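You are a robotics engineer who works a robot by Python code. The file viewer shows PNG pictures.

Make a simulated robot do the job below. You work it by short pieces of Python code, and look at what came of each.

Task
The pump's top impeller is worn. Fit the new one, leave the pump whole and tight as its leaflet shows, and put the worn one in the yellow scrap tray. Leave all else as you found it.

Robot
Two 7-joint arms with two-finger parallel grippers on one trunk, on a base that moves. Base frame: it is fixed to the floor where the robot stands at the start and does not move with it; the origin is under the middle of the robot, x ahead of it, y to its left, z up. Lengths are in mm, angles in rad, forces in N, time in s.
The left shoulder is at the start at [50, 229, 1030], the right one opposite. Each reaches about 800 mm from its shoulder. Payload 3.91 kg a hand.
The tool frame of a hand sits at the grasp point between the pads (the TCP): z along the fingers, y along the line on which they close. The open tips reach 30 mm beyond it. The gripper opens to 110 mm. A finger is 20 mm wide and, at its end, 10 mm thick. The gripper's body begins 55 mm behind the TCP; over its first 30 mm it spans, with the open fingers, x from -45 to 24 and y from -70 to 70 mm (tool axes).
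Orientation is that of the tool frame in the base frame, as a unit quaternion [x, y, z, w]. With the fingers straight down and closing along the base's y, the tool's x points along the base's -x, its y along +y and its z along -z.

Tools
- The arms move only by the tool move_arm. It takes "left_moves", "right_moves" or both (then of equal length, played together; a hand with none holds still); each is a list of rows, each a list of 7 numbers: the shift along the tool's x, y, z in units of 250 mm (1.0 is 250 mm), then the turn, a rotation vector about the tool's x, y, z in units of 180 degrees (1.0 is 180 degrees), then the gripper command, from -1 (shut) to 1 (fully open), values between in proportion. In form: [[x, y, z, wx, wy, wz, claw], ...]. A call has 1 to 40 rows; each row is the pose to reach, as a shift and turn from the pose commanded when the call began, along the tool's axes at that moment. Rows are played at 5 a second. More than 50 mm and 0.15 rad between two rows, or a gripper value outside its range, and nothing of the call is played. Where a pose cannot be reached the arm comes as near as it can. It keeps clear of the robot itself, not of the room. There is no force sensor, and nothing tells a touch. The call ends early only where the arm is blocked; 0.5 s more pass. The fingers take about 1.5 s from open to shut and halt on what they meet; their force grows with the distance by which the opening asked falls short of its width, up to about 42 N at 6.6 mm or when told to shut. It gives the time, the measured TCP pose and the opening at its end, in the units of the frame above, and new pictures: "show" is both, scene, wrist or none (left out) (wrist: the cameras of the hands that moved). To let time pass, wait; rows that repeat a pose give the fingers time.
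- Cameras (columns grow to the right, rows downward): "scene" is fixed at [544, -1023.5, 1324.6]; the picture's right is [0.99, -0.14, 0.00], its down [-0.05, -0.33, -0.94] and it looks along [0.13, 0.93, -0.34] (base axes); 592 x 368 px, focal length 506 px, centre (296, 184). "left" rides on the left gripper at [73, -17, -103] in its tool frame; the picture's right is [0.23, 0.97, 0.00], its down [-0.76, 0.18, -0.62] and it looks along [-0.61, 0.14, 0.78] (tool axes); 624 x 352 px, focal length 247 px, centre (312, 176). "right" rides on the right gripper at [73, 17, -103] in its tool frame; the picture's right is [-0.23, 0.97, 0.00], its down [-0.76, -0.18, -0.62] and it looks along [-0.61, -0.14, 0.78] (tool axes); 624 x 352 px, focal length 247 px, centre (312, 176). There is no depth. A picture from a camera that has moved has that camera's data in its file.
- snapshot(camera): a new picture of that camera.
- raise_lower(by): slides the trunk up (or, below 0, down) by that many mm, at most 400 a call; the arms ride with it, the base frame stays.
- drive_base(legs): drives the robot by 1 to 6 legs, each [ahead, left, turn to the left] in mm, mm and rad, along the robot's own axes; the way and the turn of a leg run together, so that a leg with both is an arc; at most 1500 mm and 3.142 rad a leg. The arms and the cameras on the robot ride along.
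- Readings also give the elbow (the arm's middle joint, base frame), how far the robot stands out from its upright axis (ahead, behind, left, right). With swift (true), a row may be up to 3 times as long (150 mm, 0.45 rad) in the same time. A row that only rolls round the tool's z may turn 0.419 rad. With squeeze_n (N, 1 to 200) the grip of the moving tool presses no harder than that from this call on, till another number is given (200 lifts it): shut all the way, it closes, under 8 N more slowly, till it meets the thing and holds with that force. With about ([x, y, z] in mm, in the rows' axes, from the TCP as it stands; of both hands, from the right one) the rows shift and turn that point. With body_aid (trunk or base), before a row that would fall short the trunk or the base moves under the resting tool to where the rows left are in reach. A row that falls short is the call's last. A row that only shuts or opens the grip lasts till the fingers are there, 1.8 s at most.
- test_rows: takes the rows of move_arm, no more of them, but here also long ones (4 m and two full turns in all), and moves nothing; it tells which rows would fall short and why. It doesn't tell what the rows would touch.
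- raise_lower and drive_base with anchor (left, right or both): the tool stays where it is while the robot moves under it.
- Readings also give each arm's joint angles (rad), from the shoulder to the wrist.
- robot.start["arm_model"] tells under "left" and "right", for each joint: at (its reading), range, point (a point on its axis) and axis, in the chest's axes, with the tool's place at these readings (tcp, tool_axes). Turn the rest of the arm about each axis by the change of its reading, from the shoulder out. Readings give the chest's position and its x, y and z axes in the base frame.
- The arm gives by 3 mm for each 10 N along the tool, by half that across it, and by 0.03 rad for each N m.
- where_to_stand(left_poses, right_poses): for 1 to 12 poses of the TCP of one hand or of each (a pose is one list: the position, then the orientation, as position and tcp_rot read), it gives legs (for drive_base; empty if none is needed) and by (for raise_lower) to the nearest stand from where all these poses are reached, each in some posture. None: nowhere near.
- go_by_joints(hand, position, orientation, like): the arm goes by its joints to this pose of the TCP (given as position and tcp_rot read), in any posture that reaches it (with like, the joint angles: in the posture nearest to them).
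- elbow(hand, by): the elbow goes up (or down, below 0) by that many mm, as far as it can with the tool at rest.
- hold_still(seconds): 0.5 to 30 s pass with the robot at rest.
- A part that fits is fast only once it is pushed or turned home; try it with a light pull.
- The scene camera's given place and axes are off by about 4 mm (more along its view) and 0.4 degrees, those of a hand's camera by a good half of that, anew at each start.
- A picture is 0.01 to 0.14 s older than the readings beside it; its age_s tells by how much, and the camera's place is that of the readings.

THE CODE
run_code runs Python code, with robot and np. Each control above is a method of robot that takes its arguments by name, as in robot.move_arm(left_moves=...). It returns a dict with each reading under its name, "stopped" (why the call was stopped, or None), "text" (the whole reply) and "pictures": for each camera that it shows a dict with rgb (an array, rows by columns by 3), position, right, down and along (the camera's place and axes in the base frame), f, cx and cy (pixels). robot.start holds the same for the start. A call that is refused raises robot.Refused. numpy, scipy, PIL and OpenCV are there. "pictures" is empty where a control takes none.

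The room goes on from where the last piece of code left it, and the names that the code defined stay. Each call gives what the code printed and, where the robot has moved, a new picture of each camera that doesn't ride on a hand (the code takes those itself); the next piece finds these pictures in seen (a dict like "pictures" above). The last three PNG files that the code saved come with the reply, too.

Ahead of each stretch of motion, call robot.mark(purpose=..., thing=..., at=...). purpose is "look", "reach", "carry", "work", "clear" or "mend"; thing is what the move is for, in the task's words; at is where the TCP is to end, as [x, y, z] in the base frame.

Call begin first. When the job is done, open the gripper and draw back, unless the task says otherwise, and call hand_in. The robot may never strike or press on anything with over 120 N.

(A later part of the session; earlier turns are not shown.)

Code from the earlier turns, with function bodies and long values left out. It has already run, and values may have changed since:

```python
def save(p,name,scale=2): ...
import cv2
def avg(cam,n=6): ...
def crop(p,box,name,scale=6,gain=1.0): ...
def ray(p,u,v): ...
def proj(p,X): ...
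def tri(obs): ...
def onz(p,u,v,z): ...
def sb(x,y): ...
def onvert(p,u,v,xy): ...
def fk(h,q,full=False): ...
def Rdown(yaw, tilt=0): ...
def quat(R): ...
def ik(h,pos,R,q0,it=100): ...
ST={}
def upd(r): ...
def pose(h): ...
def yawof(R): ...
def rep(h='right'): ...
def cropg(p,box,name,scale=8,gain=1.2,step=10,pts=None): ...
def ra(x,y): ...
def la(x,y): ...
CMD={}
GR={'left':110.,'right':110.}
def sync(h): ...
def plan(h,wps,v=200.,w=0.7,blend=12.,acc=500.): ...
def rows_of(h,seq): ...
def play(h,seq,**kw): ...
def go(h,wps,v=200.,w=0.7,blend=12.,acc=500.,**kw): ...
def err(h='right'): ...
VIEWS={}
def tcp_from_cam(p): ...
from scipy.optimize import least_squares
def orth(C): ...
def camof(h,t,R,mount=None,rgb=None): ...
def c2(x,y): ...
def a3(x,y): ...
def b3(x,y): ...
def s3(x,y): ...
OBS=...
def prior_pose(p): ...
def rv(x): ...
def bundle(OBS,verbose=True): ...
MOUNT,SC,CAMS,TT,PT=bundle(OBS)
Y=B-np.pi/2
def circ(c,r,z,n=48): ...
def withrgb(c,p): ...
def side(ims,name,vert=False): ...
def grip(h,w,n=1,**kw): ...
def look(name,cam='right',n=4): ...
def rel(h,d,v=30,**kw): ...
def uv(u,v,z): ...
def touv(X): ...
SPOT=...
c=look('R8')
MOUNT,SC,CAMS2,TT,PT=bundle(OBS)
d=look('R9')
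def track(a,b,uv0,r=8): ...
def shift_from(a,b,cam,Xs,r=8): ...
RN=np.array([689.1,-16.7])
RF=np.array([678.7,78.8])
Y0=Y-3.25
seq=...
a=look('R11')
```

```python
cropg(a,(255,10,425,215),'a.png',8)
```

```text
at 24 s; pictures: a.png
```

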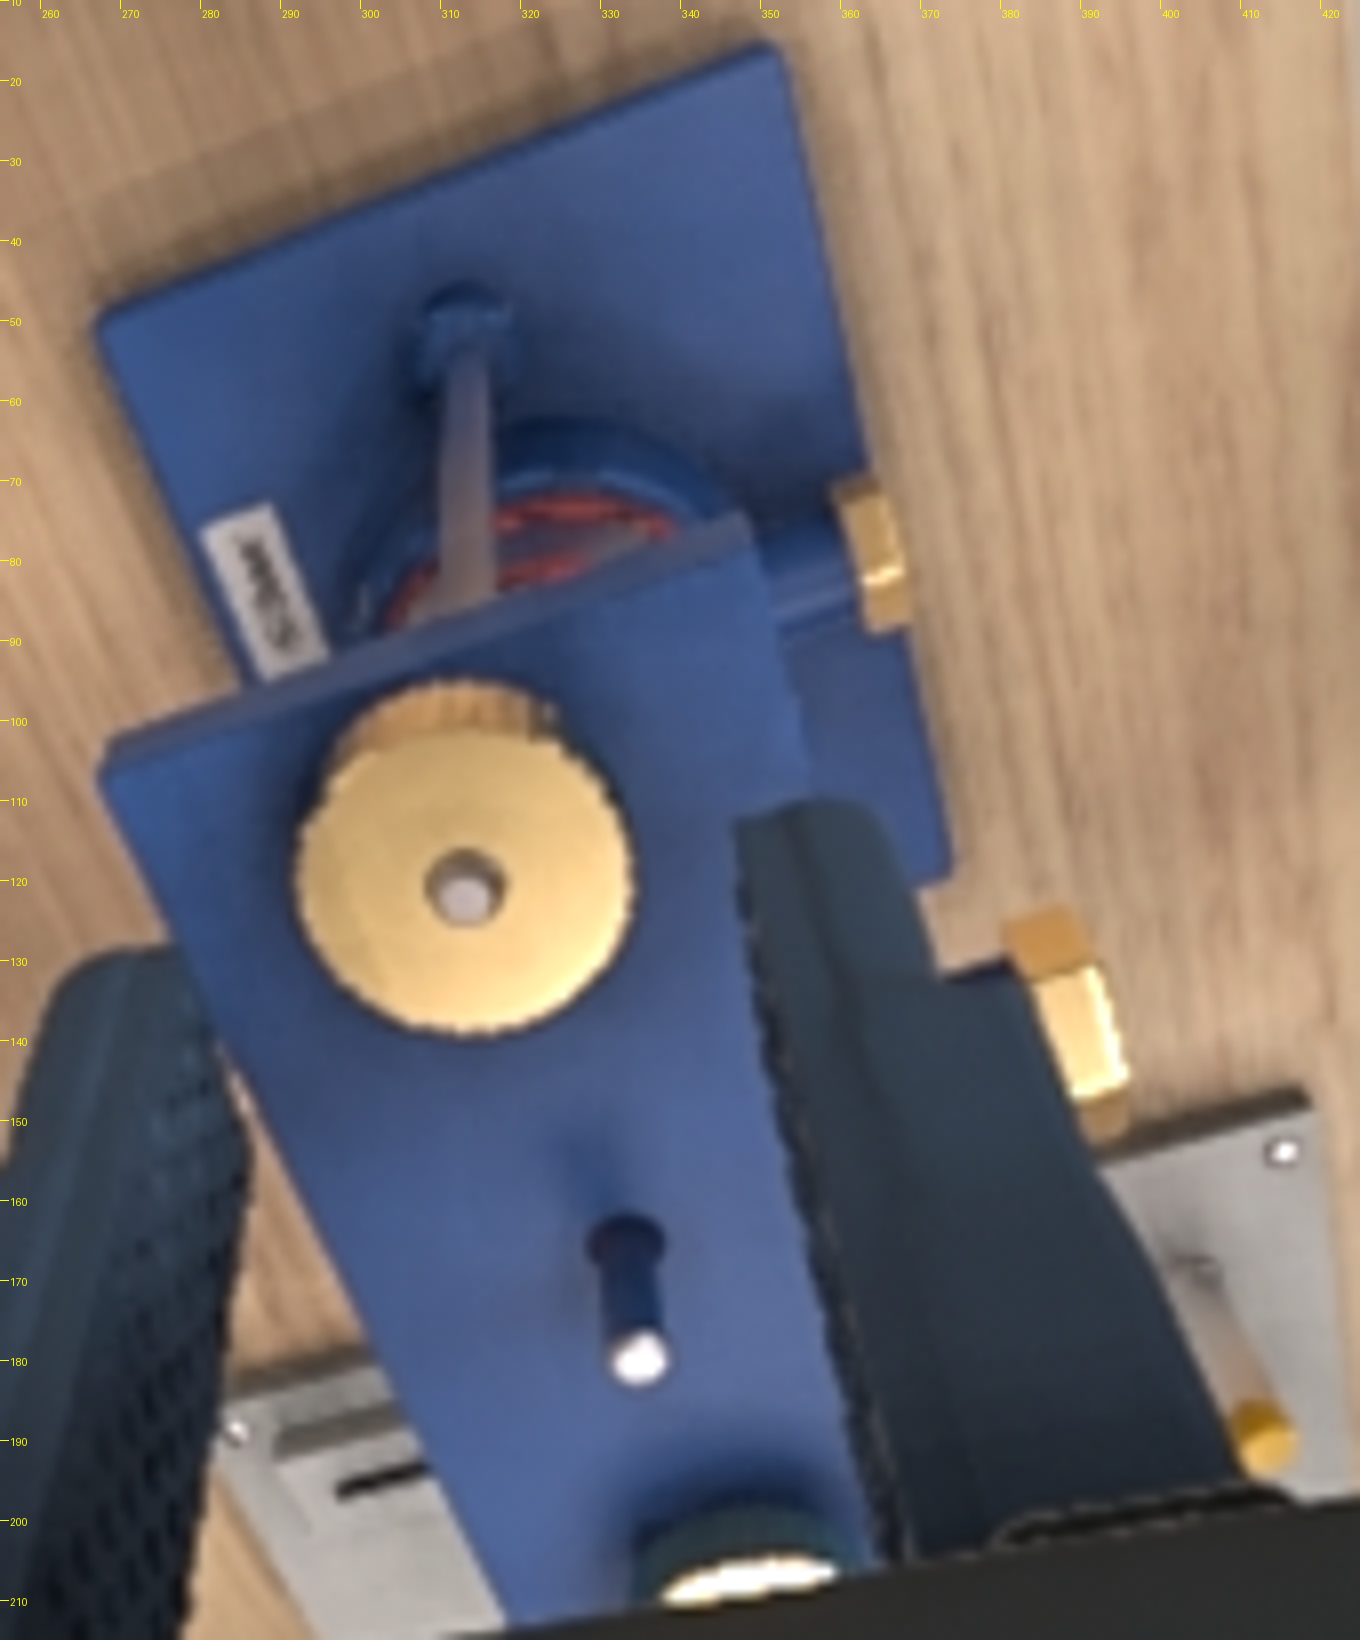

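```python
def f8(x,y): return (255+x/8,10+y/8)
OBS['rodN']['R11']=f8(464,899);OBS['hNB']['R11']=f8(96,780);OBS['hNF']['R11']=f8(752,543)
OBS['bNB']['R11']=f8(95,332);OBS['bNF']['R11']=f8(781,50);OBS['bFF']['R11']=f8(956,878)
OBS['scr3']={'R11':f8(1284,1152),'L1':la(1348,288),'R0':(310+900/5,115+92/5)}
OBS['scr4']={'R11':f8(236,1430),'L1':la(1255,936),'R1':ra(1412,653)}
MOUNT,SC,CAMS2,TT,PT=bundle(OBS);CAMS.update(CAMS2)
print((PT['rodF']+PT['rodN'])/2)
ax=(PT['rodF']+PT['rodN'])[:2]/2
print('shaft top',onvert(CAMS['R11'],*f8(640,1362),ax),'hole',onvert(CAMS['R11'],*f8(626,1245),ax))
cropg(a,(280,85,360,190),'a.png',10,pts=proj(CAMS['R11'],np.r_[circ(PT['rodN'],13.7,1054),circ(PT['rodN'],13.7,1046),circ(ax,3,1060,16),circ(ax,3.5,1041.3,16)]))
```

```text
cost 44.15505687676129 n 219 mountR [-1.2  -1.54  2.11  3.29 -0.2   0.69] mountL [-0.72 -2.95 -3.36 -0.58  2.73 -0.73] scene [ 1.31  7.73 -2.97  2.02  3.1  -0.47] gap 1.7228801678517152
L1 [ 497.18  135.34 1278.29] 
R0 [ 330.45 -121.32 1178.93] 
R1 [ 563.72 -100.47 1328.88] 
R11 [ 688.79  -16.42 1100.81] (array([-0.01,  0.98,  0.81]), array([-2.59, -1.22, -1.43]))
R2 [ 659.78    5.38 1169.64] (array([-0.22,  0.38, -0.36]), array([ 1.13, -0.51,  0.86]))
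R3 [ 684.8    35.28 1111.97] (array([ 1.3 ,  0.78, -0.03]), array([ 4.73, -0.05, -3.32]))
R8 [ 604.27 -172.4   904.67] (array([-1.04,  1.15, -0.33]), array([ 3.99, -0.15, -1.45]))
rodF [ 678.99   78.14 1054.69] {'R1': [0.3, 0.3], 'L1': [0.1, 0.2], 'R2': [-0.5, -0.1], 'R3': [0.1, -0.1]}
rodN [ 689.6   -17.37 1055.02] {'R1': [-0.1, 0.4], 'R2': [0.2, -0.2], 'R3': [0.1, 0.2], 'S0': [0.3, 0.3], 'R11': [0.3, -0.1]}
hFF [ 648.42   88.73 1038.5 ] {'L1': [-0.5, 0.6], 'R3': [-0.0, -0.1], 'S0': [-0.7, 0.5]}
hFB [ 706.09   95.31 1040.13] {'L1': [0.2, -0.2], 'R2': [0.2, -0.2], 'R3': [0.1, 0.2]}
hNF [ 662.31  -34.9  1039.92] {'R1': [-0.5, -0.7], 'R2': [0.2, 0.2], 'R3': [-0.1, -0.0], 'S0': [-0.0, -0.2], 'R11': [-0.1, 0.1]}
hNB [ 719.79  -28.05 1040.01] {'R1': [-0.1, 0.0], 'R2': [-0.3, 0.0], 'S0': [0.1, 0.2], 'R11': [-0.0, 0.2]}
scr1 [ 580.35 -136.14  857.2 ] {'R1': [0.2, 0.1], 'L1': [0.5, 0.0], 'R0': [0.0, -0.1], 'S0': [-0.1, 0.1], 'R2': [0.2, 0.3], 'R8': [-0.2, 0.2]}
scr2 [ 840.98 -107.65  856.53] {'R1': [0.4, -0.0], 'S0': [-0.0, 0.1], 'R2': [-0.2, 0.0], 'R3': [0.1, 0.1]}
impB [ 733.54 -191.88  872.35] {'R1': [0.1, 0.2], 'L1': [0.3, -0.1], 'S0': [-0.1, 0.1], 'R2': [0.1, 0.0], 'R3': [-0.1, 0.2], 'R8': [-0.0, 0.0]}
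bNF [636.64 -44.53 859.99] {'R1': [0.2, -0.6], 'L1': [0.2, -0.9], 'S0': [0.6, -0.3], 'R2': [-0.1, 0.1], 'R0': [-0.2, 0.3], 'R11': [-0.2, 0.0]}
bFF [622.14  92.22 861.84] {'R1': [-0.2, -0.3], 'L1': [-0.7, -0.1], 'S0': [-0.1, -0.2], 'R3': [0.1, -0.2], 'R11': [-0.1, 0.1]}
bNB [746.47 -32.4  860.58] {'R1': [0.1, -0.1], 'S0': [0.1, -0.4], 'R3': [-0.1, -0.3], 'R11': [-0.1, -0.4]}
peg1 [ 751.26 -142.43  866.5 ] {'R8': [-0.0, -0.0], 'R2': [-0.4, -0.3], 'L1': [0.0, 0.4], 'R1': [0.1, 0.5]}
jaw [ 684.94   23.32 1070.3 ] {'R2': [0.0, 0.2], 'R3': [-0.1, -0.1]}
pc1 [ 570.84 -128.77  856.04] {'R8': [0.1, -0.2], 'R2': [0.2, -0.1], 'R1': [-0.4, 0.0], 'L1': [-0.5, -0.3], 'S0': [-0.3, -0.2]}
scr3 [560.8  169.99 859.86] {'R11': [-0.0, 0.0], 'L1': [-0.1, -0.0], 'R0': [0.1, -0.0]}
scr4 [793.99 196.47 857.03] {'R11': [0.3, -0.1], 'L1': [0.2, 0.2], 'R1': [-0.2, 0.2]}
[ 684.3    30.39 1054.86]
shaft top [ 684.09   30.41 1058.97] hole [ 684.24   30.39 1040.4 ]
at 24 s; pictures: a.png
```

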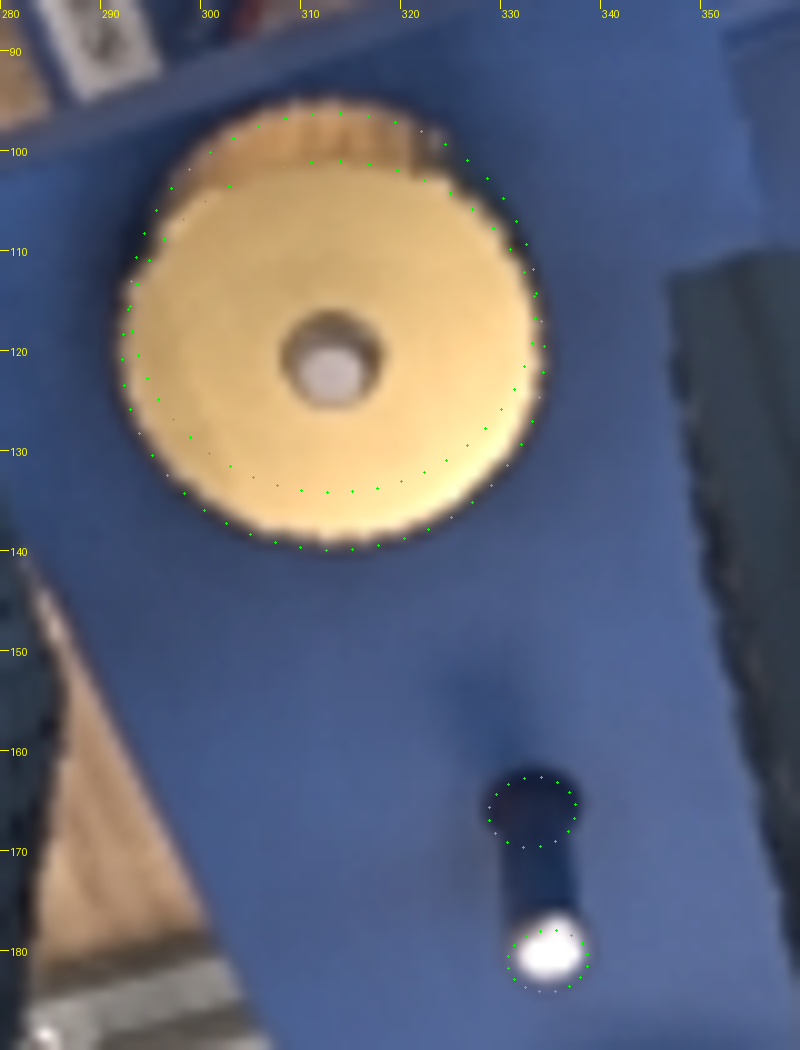

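```python
RN=PT['rodN'][:2].copy();RF=PT['rodF'][:2].copy();AXT=(RN+RF)/2
OFF=np.array([0.3,0.8])
YAW={'right':Y0}
def roll(h,dyaw,step=0.38,dz=0,g=None,**kw):
    p,R=CMD[h];n=int(np.ceil(abs(dyaw)/step));g=GR[h] if g is None else g
    seq=[(p+[0,0,dz*i/n],rv([0,0,dyaw*i/n])@R,g) for i in range(1,n+1)]
    r=play(h,seq,**kw);YAW[h]+=dyaw;return r
go('right',[((*(RN-OFF),1090),Y0,39),((*(RN-OFF),1072.3),Y0,39)],v=70,blend=3);err()
grip('right',0,squeeze_n=200);err()
a=look('N0');Sa=look('SN0','scene')
robot.mark(purpose='work',thing="near thumb nut",at=[*RN,1073])
roll('right',0.3,step=0.075);err()
b=look('N1');Sb=look('SN1','scene')
side([cropg(a,(230,0,420,220),None,4),cropg(b,(230,0,420,220),None,4)],'a.png')
side([cropg(Sa,(255,110,335,245),None,7),cropg(Sb,(255,110,335,245),None,7)],'b.png')
```

```text
meas-cmd [0.5  0.47 0.3 ] [0.0, 0.0, -0.0024] w 39.3 t 25.2
  meas-cmd [0.8  0.47 0.3 ] [0.0, 0.0, -0.0024] w 25.6 t 26.0
N0 est-cmd [0.45 0.73 0.18] rot mrad [-0.82 -0.33 -0.87] w 25.6
  meas-cmd [0.6  0.47 0.4 ] [0.0012, 0.0016, -0.003] w 25.6 t 27.6
N1 est-cmd [0.29 0.6  0.2 ] rot mrad [ 0.    0.53 -2.62] w 25.6
at 28 s; pictures: scene, a.png, b.png
```

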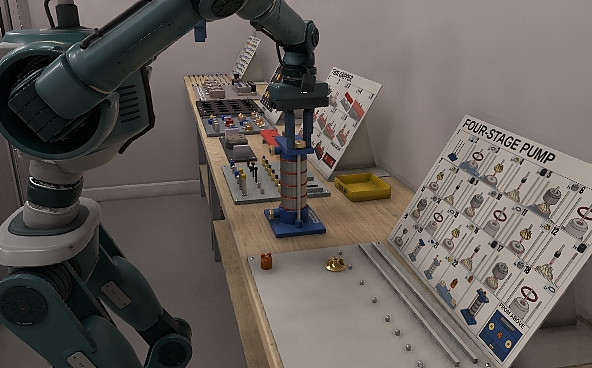

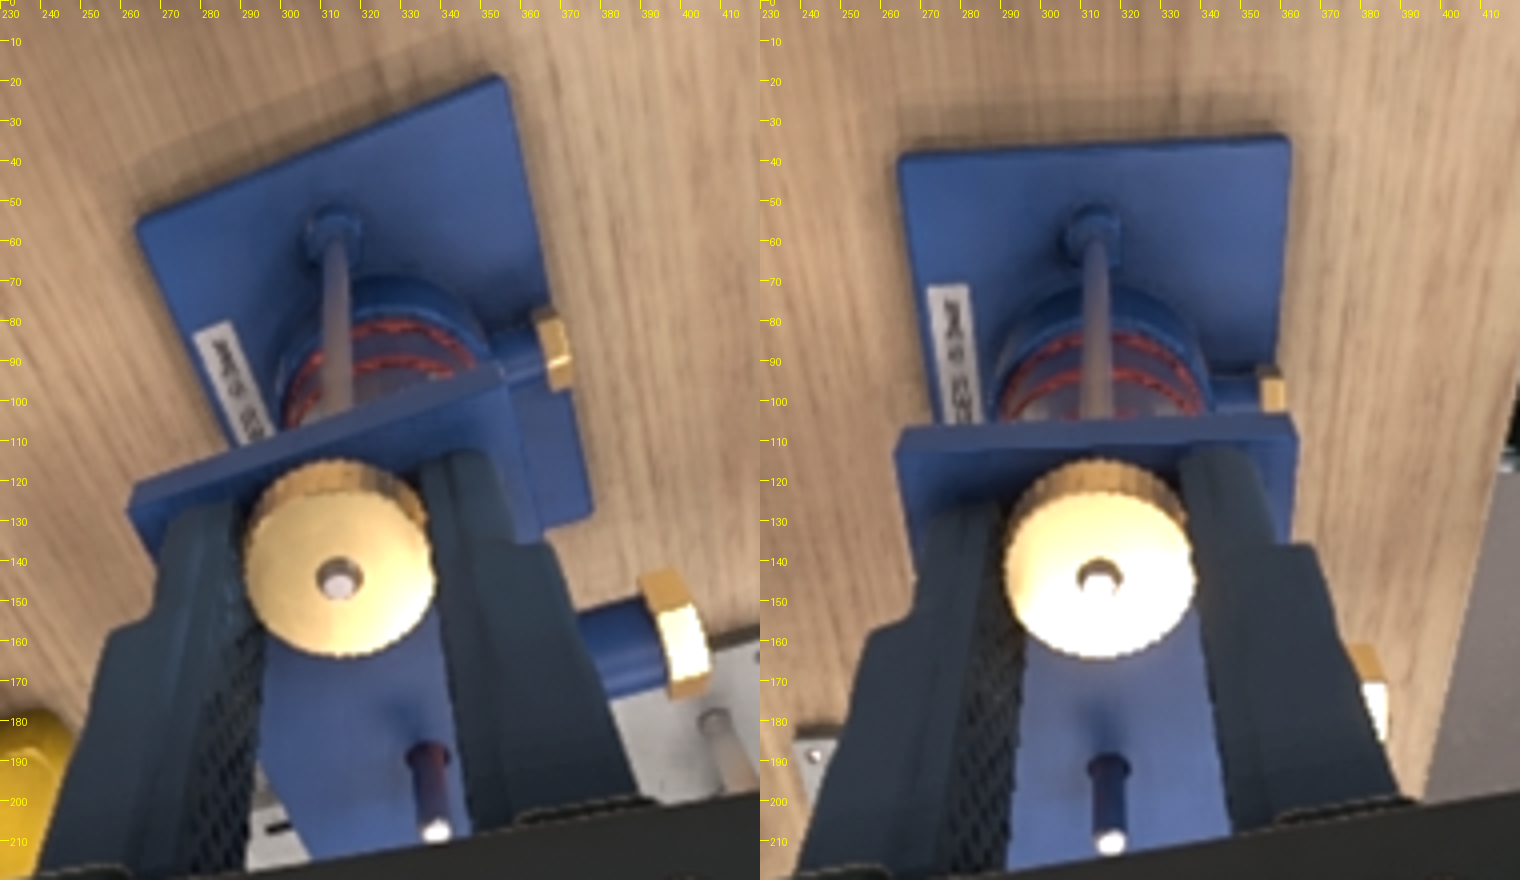

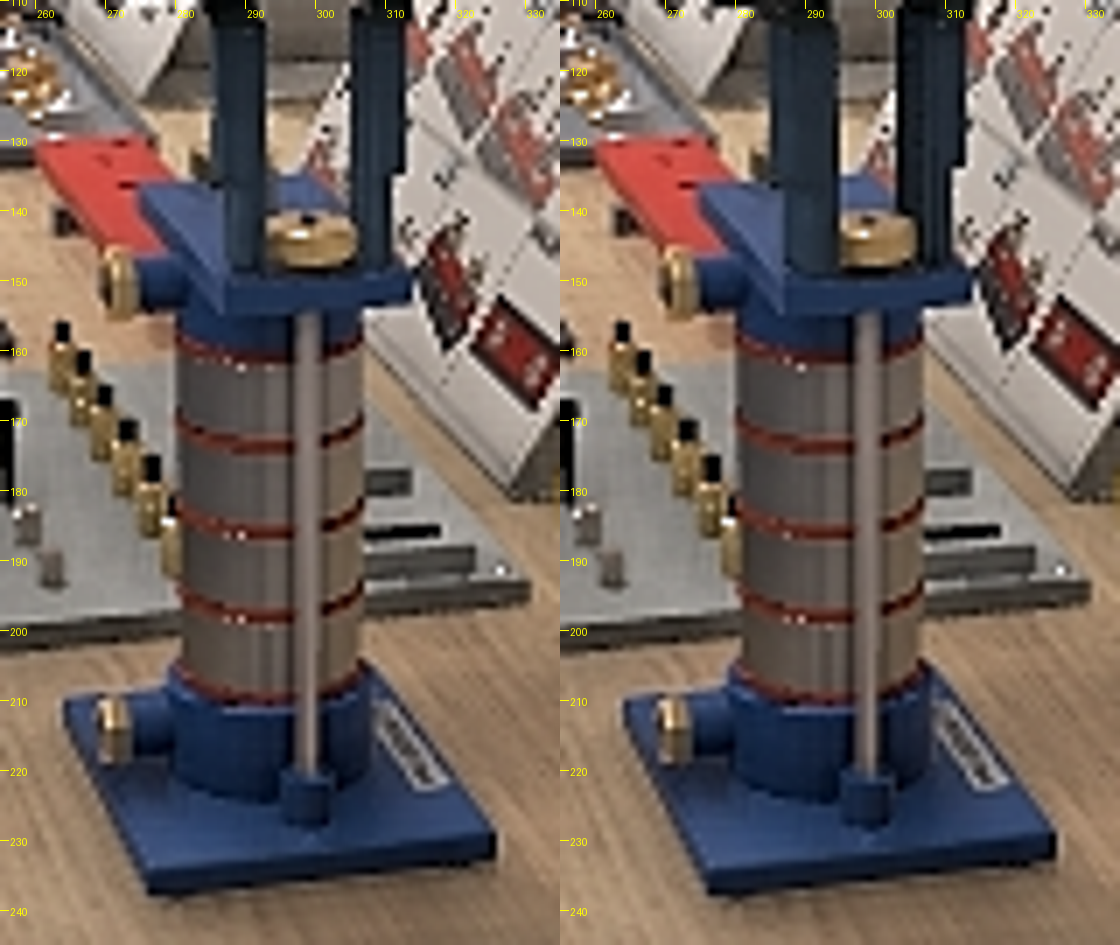

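```python
try:
    roll('right',5.2,step=0.38,dz=1.0)
except robot.Refused as e:
    print('refused',e);roll('right',5.2,step=0.38)
err();rep()
c=look('N2');Sc=look('SN2','scene')
side([cropg(b,(270,90,360,220),None,8),cropg(c,(270,90,360,220),None,8)],'a.png')
side([cropg(Sb,(265,120,325,165),None,12),cropg(Sc,(265,120,325,165),None,12)],'b.png')
```

```text
meas-cmd [ 0.8   0.97 -0.4 ] [0.0008, -0.0018, 0.005] w 25.6 t 30.9
right pos [ 690.1  -17.2 1072.9] yaw 0.792 z [0.0018, 0.0008, -1.0] w 25.6 q [ 1.79  0.35 -1.59  1.59 -1.36  1.61 -2.69] chest [233.0, 20.3, 1182.1] t 30.9 stop None
N2 est-cmd [ 0.67  0.7  -0.11] rot mrad [ 0.8  -1.17  2.67] w 25.6
at 31 s; pictures: scene, a.png, b.png
```

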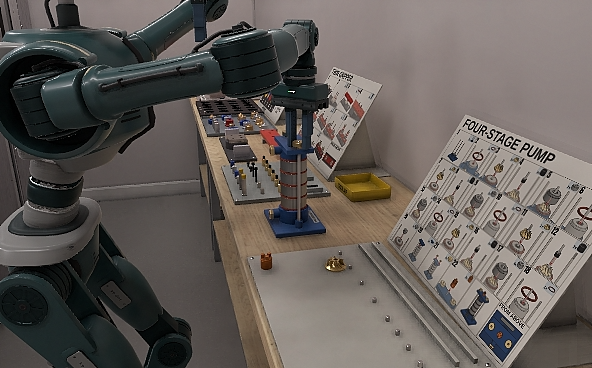

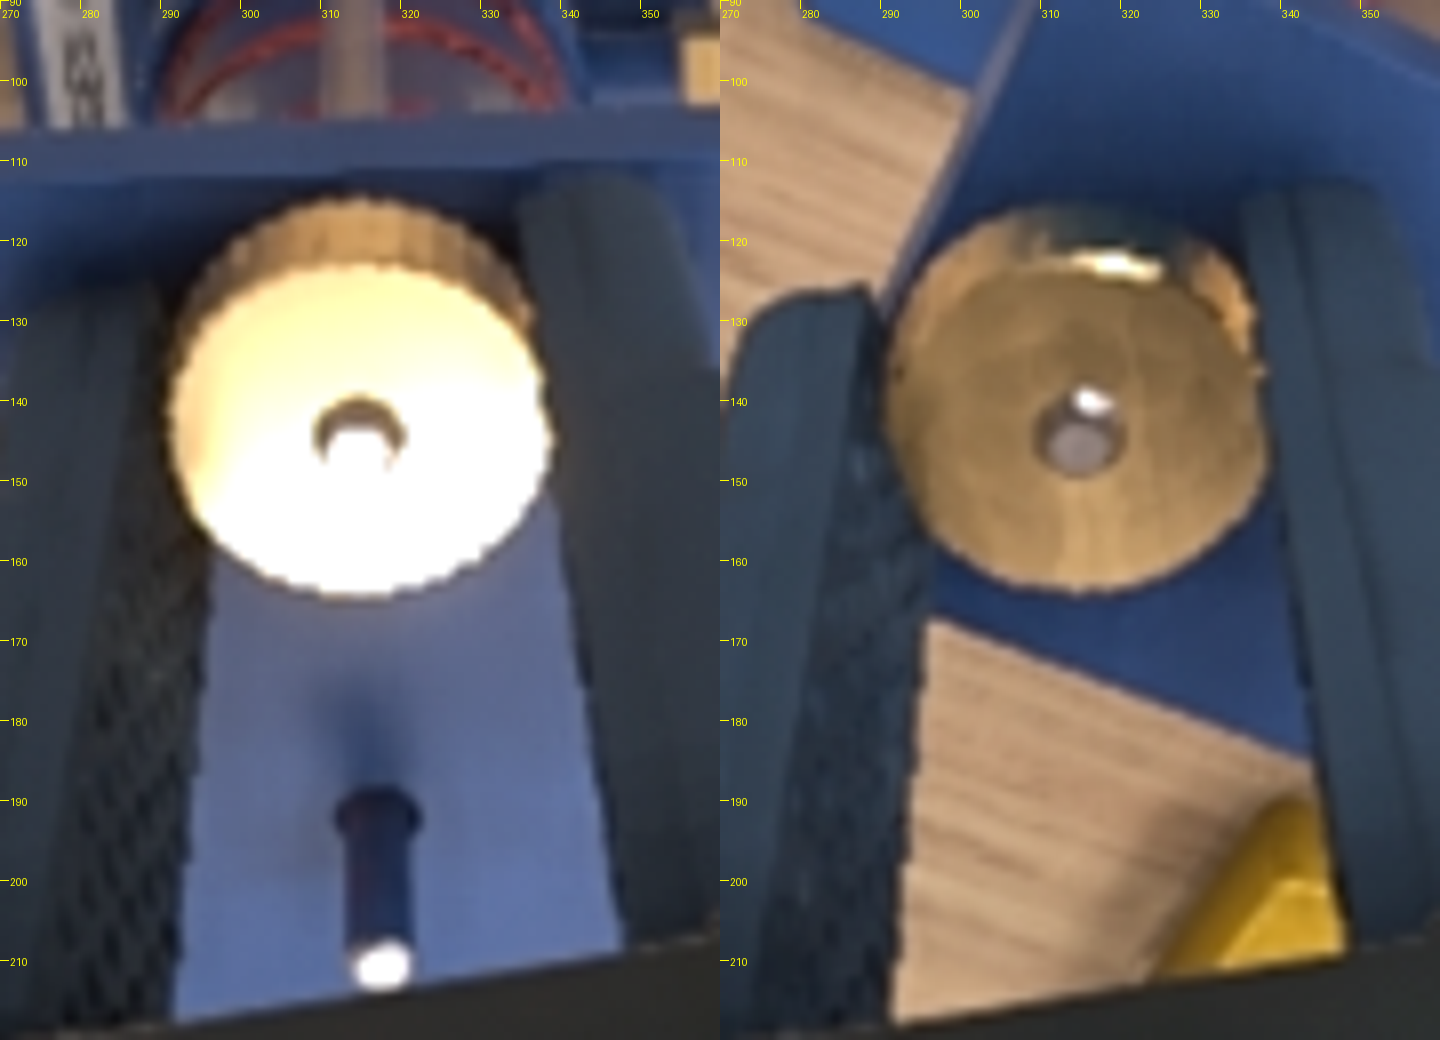

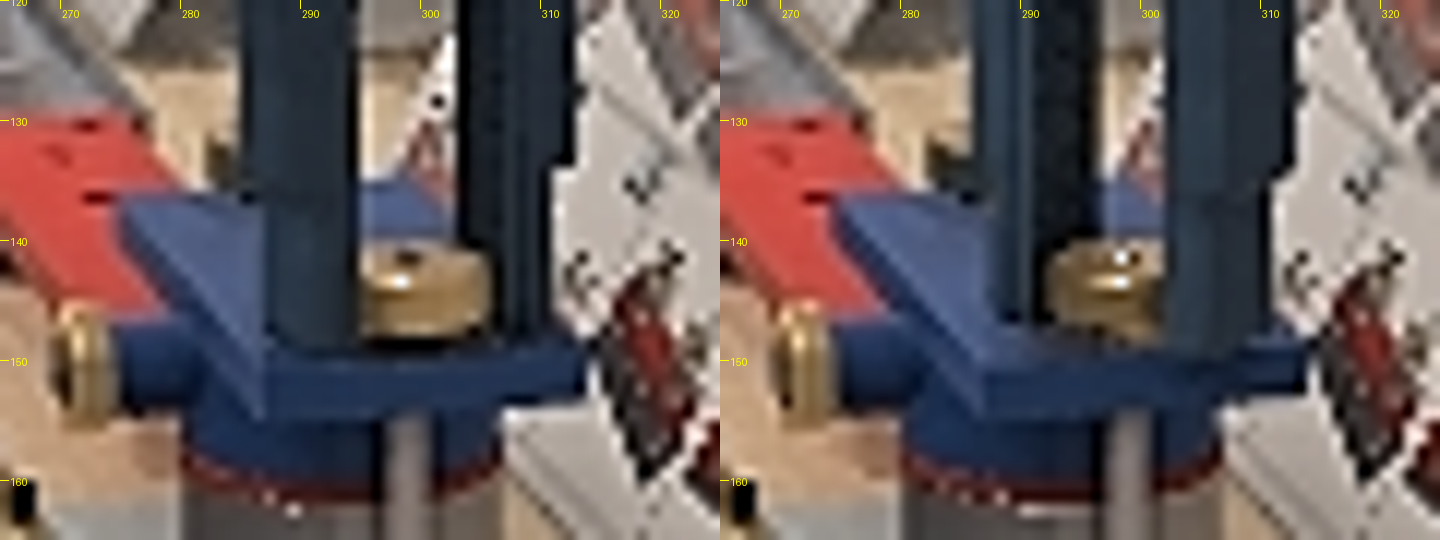

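```python
side([cropg(VIEWS[k],(285,110,345,170),None,12,1.0,step=5) for k in ['N0','N2']],'a.png')
side([cropg(VIEWS[k],(288,135,310,155),None,30,1.3,step=2) for k in ['S7','SN0','SN2']],'b.png')
for k in ['N0','N1','N2']:
    g=VIEWS[k]['rgb'].astype(float)
    print(k);print(g[110:170,314:316,0].mean(1).round().astype(int).tolist())
```

```text
N0
[32, 28, 30, 34, 68, 130, 158, 160, 158, 160, 161, 156, 144, 168, 178, 180, 182, 184, 186, 188, 186, 186, 188, 190, 192, 194, 196, 200, 195, 136, 94, 96, 92, 119, 186, 191, 188, 188, 190, 200, 226, 234, 234, 236, 237, 238, 239, 242, 242, 242, 242, 246, 244, 198, 104, 58, 58, 57, 58, 58]
N1
[50, 34, 34, 38, 74, 141, 170, 172, 171, 172, 172, 165, 168, 224, 242, 243, 246, 248, 250, 250, 252, 252, 254, 254, 255, 255, 255, 255, 254, 184, 111, 110, 105, 152, 251, 255, 255, 255, 255, 255, 255, 254, 255, 255, 255, 255, 255, 255, 255, 255, 255, 255, 255, 249, 145, 90, 92, 88, 84, 82]
N2
[27, 26, 26, 26, 26, 34, 41, 44, 47, 50, 57, 120, 191, 154, 109, 106, 110, 110, 110, 110, 105, 104, 102, 102, 103, 104, 106, 103, 131, 190, 182, 112, 79, 111, 122, 120, 118, 120, 120, 122, 160, 168, 163, 162, 163, 165, 168, 170, 171, 170, 170, 172, 169, 136, 72, 39, 36, 36, 36, 37]
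at 31 s; pictures: a.png, b.png
```

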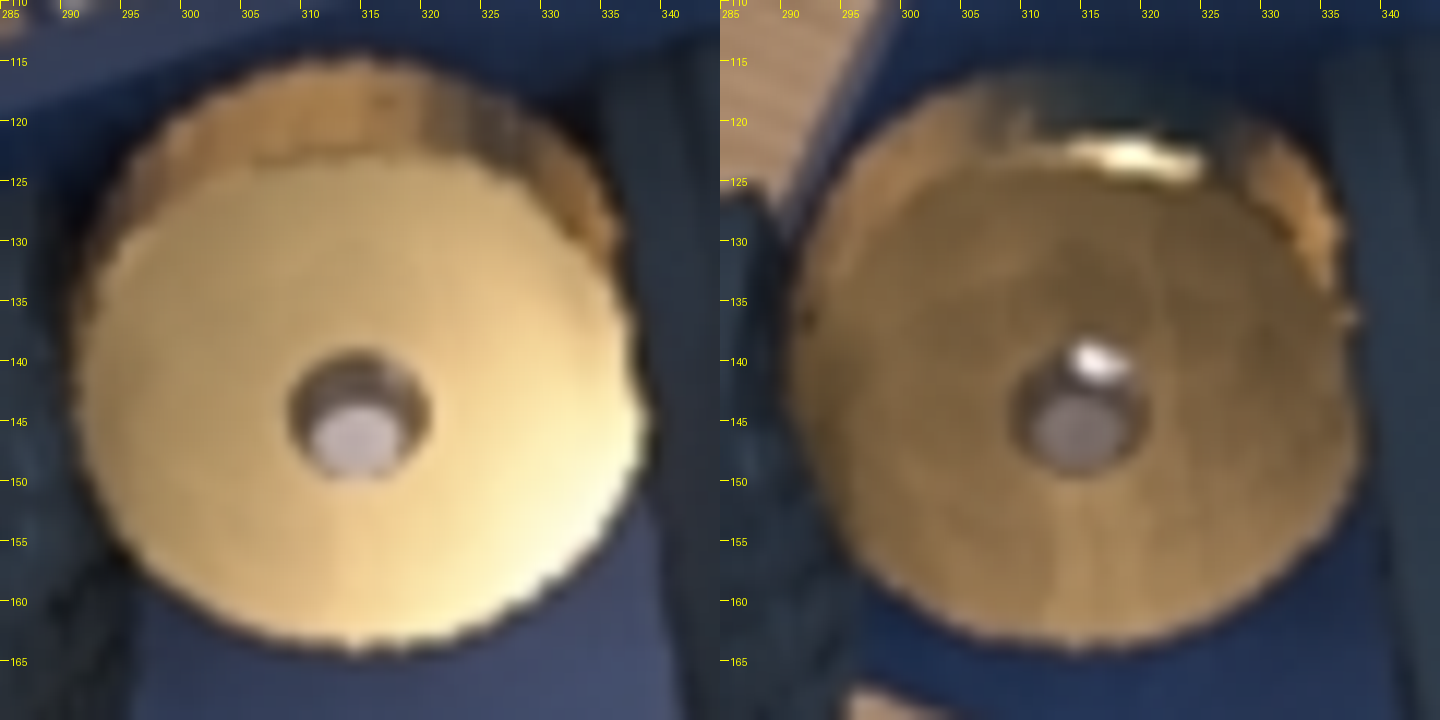

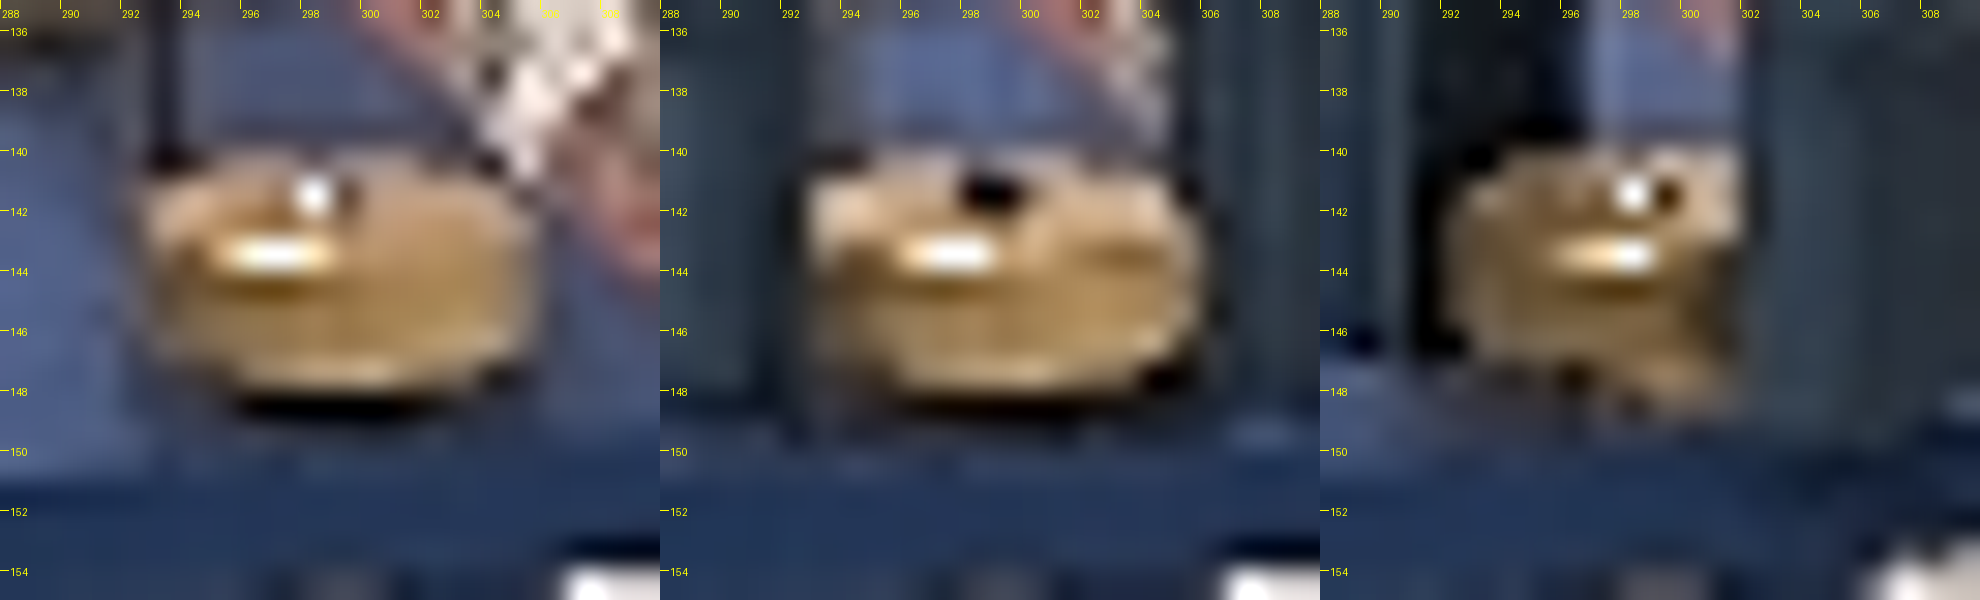

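```python
YA=Y0-0.05;YB=Y0+5.55
def stroke_seq(xy,z0,y_from,y_to,z1,zstart,ycur,pre=0,wopen=33,regrip=True):
    """open, roll back to y_from at height z0, shut, roll to y_to ending at z1"""
    seq=[];P=lambda z:np.r_[xy,z]
    if regrip:
        seq.append((P(zstart),Rdown(ycur),wopen))
        n=int(np.ceil(abs(y_from-ycur)/0.405))
        for i in range(1,n+1): seq.append((P(zstart+(z0-zstart)*i/n),Rdown(ycur+(y_from-ycur)*i/n),wopen))
        seq.append((P(z0),Rdown(y_from),0))
    n=int(np.ceil(abs(y_to-y_from)/0.405))
    for i in range(1,n+1): seq.append((P(z0+(z1-z0)*i/n+pre*min(1,i/4)),Rdown(y_from+(y_to-y_from)*i/n),0))
    return seq
def play_split(h,seq,**kw):
    # rotation vectors wrap at 180 degrees; rows are absolute poses, so one call can hold the whole stroke
    return play(h,seq,**kw)
TURN={'N':5.5}
def unscrew(key,xy,zg,pre=1.5):
    rise=TURN[key]/(2*np.pi);d=(YB-YA)/(2*np.pi)
    seq=stroke_seq(xy,zg+rise,YA,YB,zg+rise+d,CMD['right'][0][2],YAW['right'],pre)
    r=play('right',seq);YAW['right']=YB;TURN[key]+=YB-YA
    print('turns %.2f'%(TURN[key]/2/np.pi),'cmd z %.2f'%CMD['right'][0][2],'meas',pose('right')[0]);err();return r
unscrew('N',RN-OFF,1072.3);rep()
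d=look('N3')
side([cropg(VIEWS[k],(230,20,400,220),None,5,1.2) for k in ['N2','N3']],'a.png')
```

```text
turns 1.77 cmd z 1075.57 meas [ 690.   -17.5 1075.1]
  meas-cmd [ 0.7   0.67 -0.47] [0.0008, -0.0018, 0.0007] w 25.4 t 38.2
right pos [ 690.   -17.5 1075.1] yaw 0.838 z [0.0018, 0.0008, -1.0] w 25.4 q [ 1.79  0.35 -1.59  1.59 -1.36  1.62 -2.73] chest [232.9, 20.0, 1182.1] t 38.2 stop None
N3 est-cmd [ 0.01  0.45 -0.16] rot mrad [-0.29 -0.19  0.4 ] w 25.4
at 38 s; pictures: scene, a.png
```

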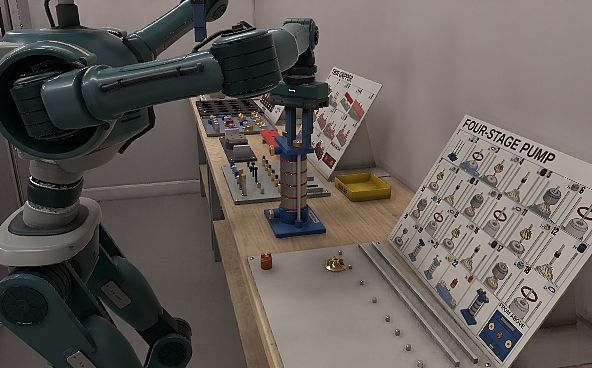

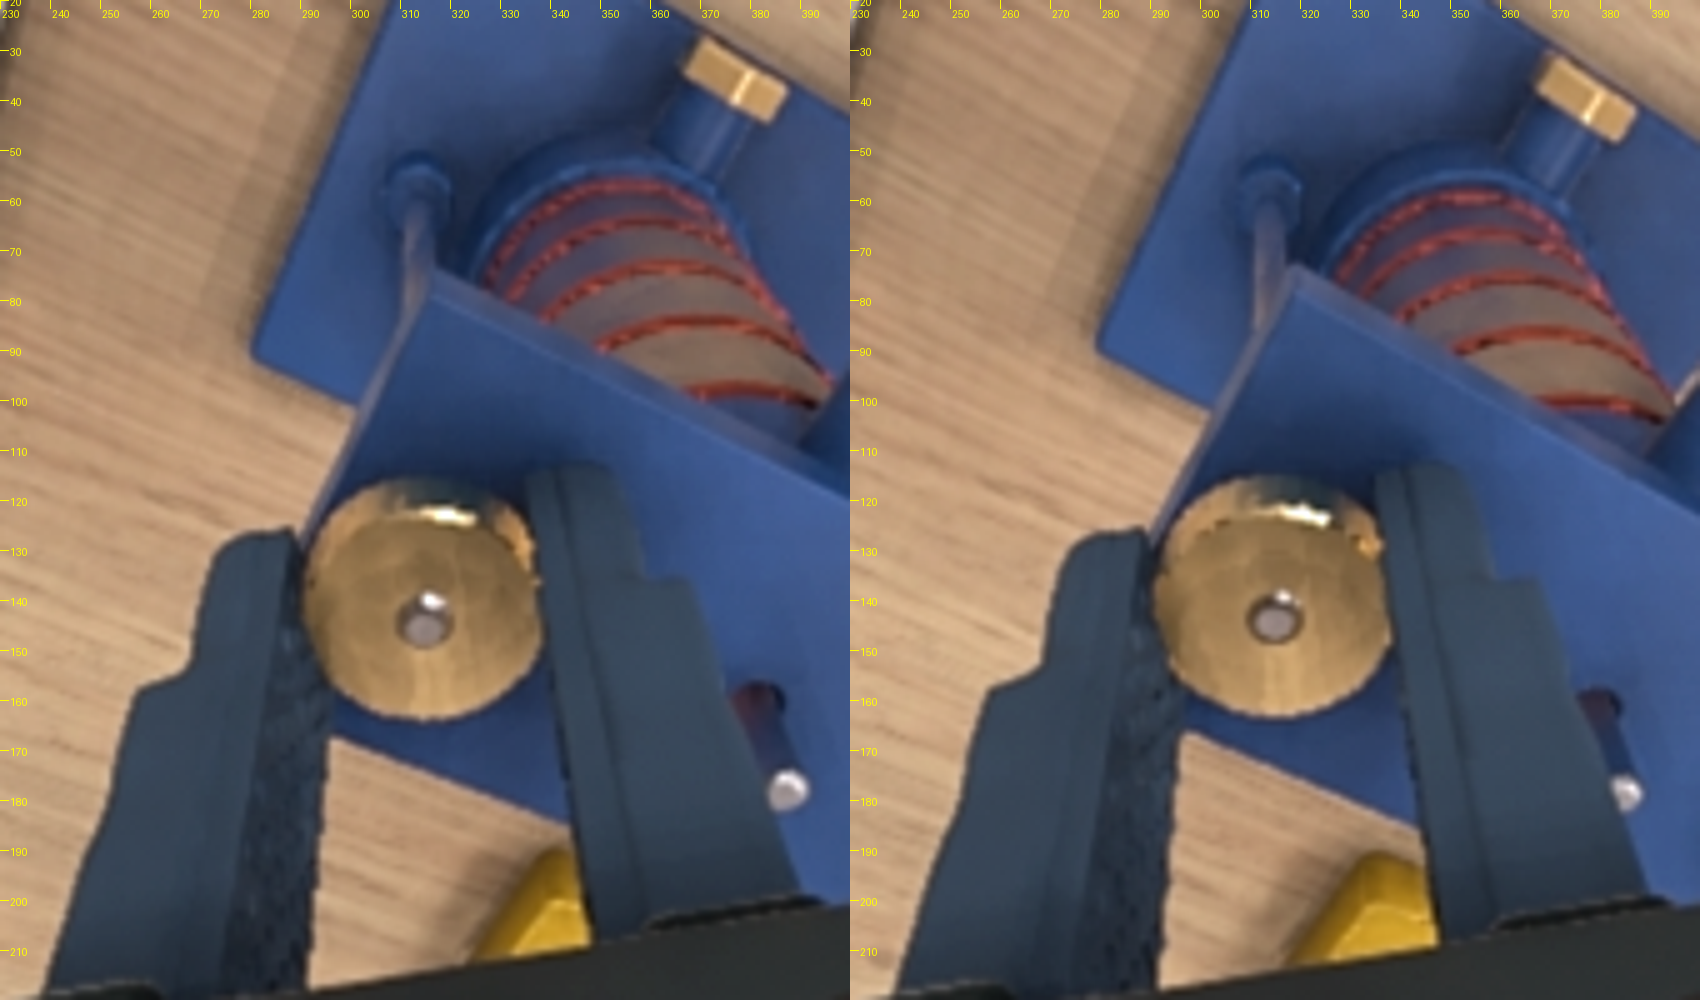

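```python
def edge_v(p,u0,u1,v0,v1):
    g=p['rgb'][v0:v1,u0:u1].astype(float);g=(g[...,0]-g[...,2]).mean(1)
    d=-np.diff(g);i=np.argmax(d);lo,hi=max(i-2,0),min(i+3,len(d));w=np.clip(d[lo:hi],0,None)
    return v0+1+(w*np.arange(lo,hi)).sum()/w.sum()
def dzfrom(a,b,cam,Xs,r=7):
    Xs=np.array(Xs);u0=proj(cam,Xs);u1=track(a,b,u0,r)
    def res(x):
        c=dict(cam);c['position']=cam['position']+x;return np.r_[(proj(c,Xs)-u1).ravel()/0.15,x[:2]/0.15]
    s=least_squares(res,np.zeros(3));return s.x
print([edge_v(VIEWS[k],311,319,156,172) for k in ['N0','N2','N3']])
def stroke2(key,xy,zg,pull=3.0,pitch=1.0):
    rise=pitch*TURN[key]/(2*np.pi);d=pitch*(YB-YA)/(2*np.pi)
    seq=stroke_seq(xy,zg+rise,YA,YB,zg+rise+d,CMD['right'][0][2],YAW['right'],0.3)
    for i,f in [(-3,.33),(-2,.66),(-1,1)]: seq[i]=(seq[i][0]+[0,0,pull*f],seq[i][1],seq[i][2])
    r=play('right',seq);YAW['right']=YB;TURN[key]+=YB-YA;return r
prev=VIEWS['N3'];prevk='N3';hz=0.9+1.75;e0=edge_v(VIEWS['N0'],311,319,156,172)
FEAT=[PT['hNF'],np.r_[AXT,1059]]
for i in range(4,7):
    r=stroke2('N',RN-OFF,1072.3)
    if r['stopped']:break
    k='N%d'%i;p=look(k);x=dzfrom(prev,p,CAMS[prevk],FEAT[:1]);hz+=x[2]
    slip=(e0-edge_v(p,311,319,156,172))/1.15
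    print('turns %.2f cmd rise %.2f hand rise %.2f nut rise %.2f'%(TURN['N']/2/np.pi,CMD['right'][0][2]-1072.3,hz,hz-slip),x,'meas',pose('right')[0])
    prev,prevk=p,k
    if hz-slip>TURN['N']/2/np.pi+1.3:break
side([cropg(VIEWS[k_],(270,60,360,200),None,6,1.2) for k_ in ['N3','N4',k]],'a.png')
```

```text
[np.float64(163.96729957805908), np.float64(163.88389121338912), np.float64(163.2451282051282)]
N4 est-cmd [ 0.13  0.59 -1.67] rot mrad [ 0.09 -0.75  0.51] w 23.9
turns 2.66 cmd rise 5.96 hand rise 3.29 nut rise 2.75 [ 0.01 -0.01  0.64] meas [ 690.2  -17.3 1075.5]
N5 est-cmd [ 0.26 -0.4  -0.6 ] rot mrad [ 0.18  0.66 -1.71] w 24.0
turns 3.55 cmd rise 6.85 hand rise 2.80 nut rise 2.58 [ 0.   -0.   -0.49] meas [ 689.4  -18.2 1078.2]
N6 est-cmd [ 0.12 -0.07  0.75] rot mrad [ 3.2  -0.07 -1.59] w 24.0
turns 4.44 cmd rise 7.74 hand rise 4.40 nut rise 3.91 [-0.24  0.3   1.61] meas [ 689.7  -17.9 1081.1]
at 61 s; pictures: scene, a.png
```

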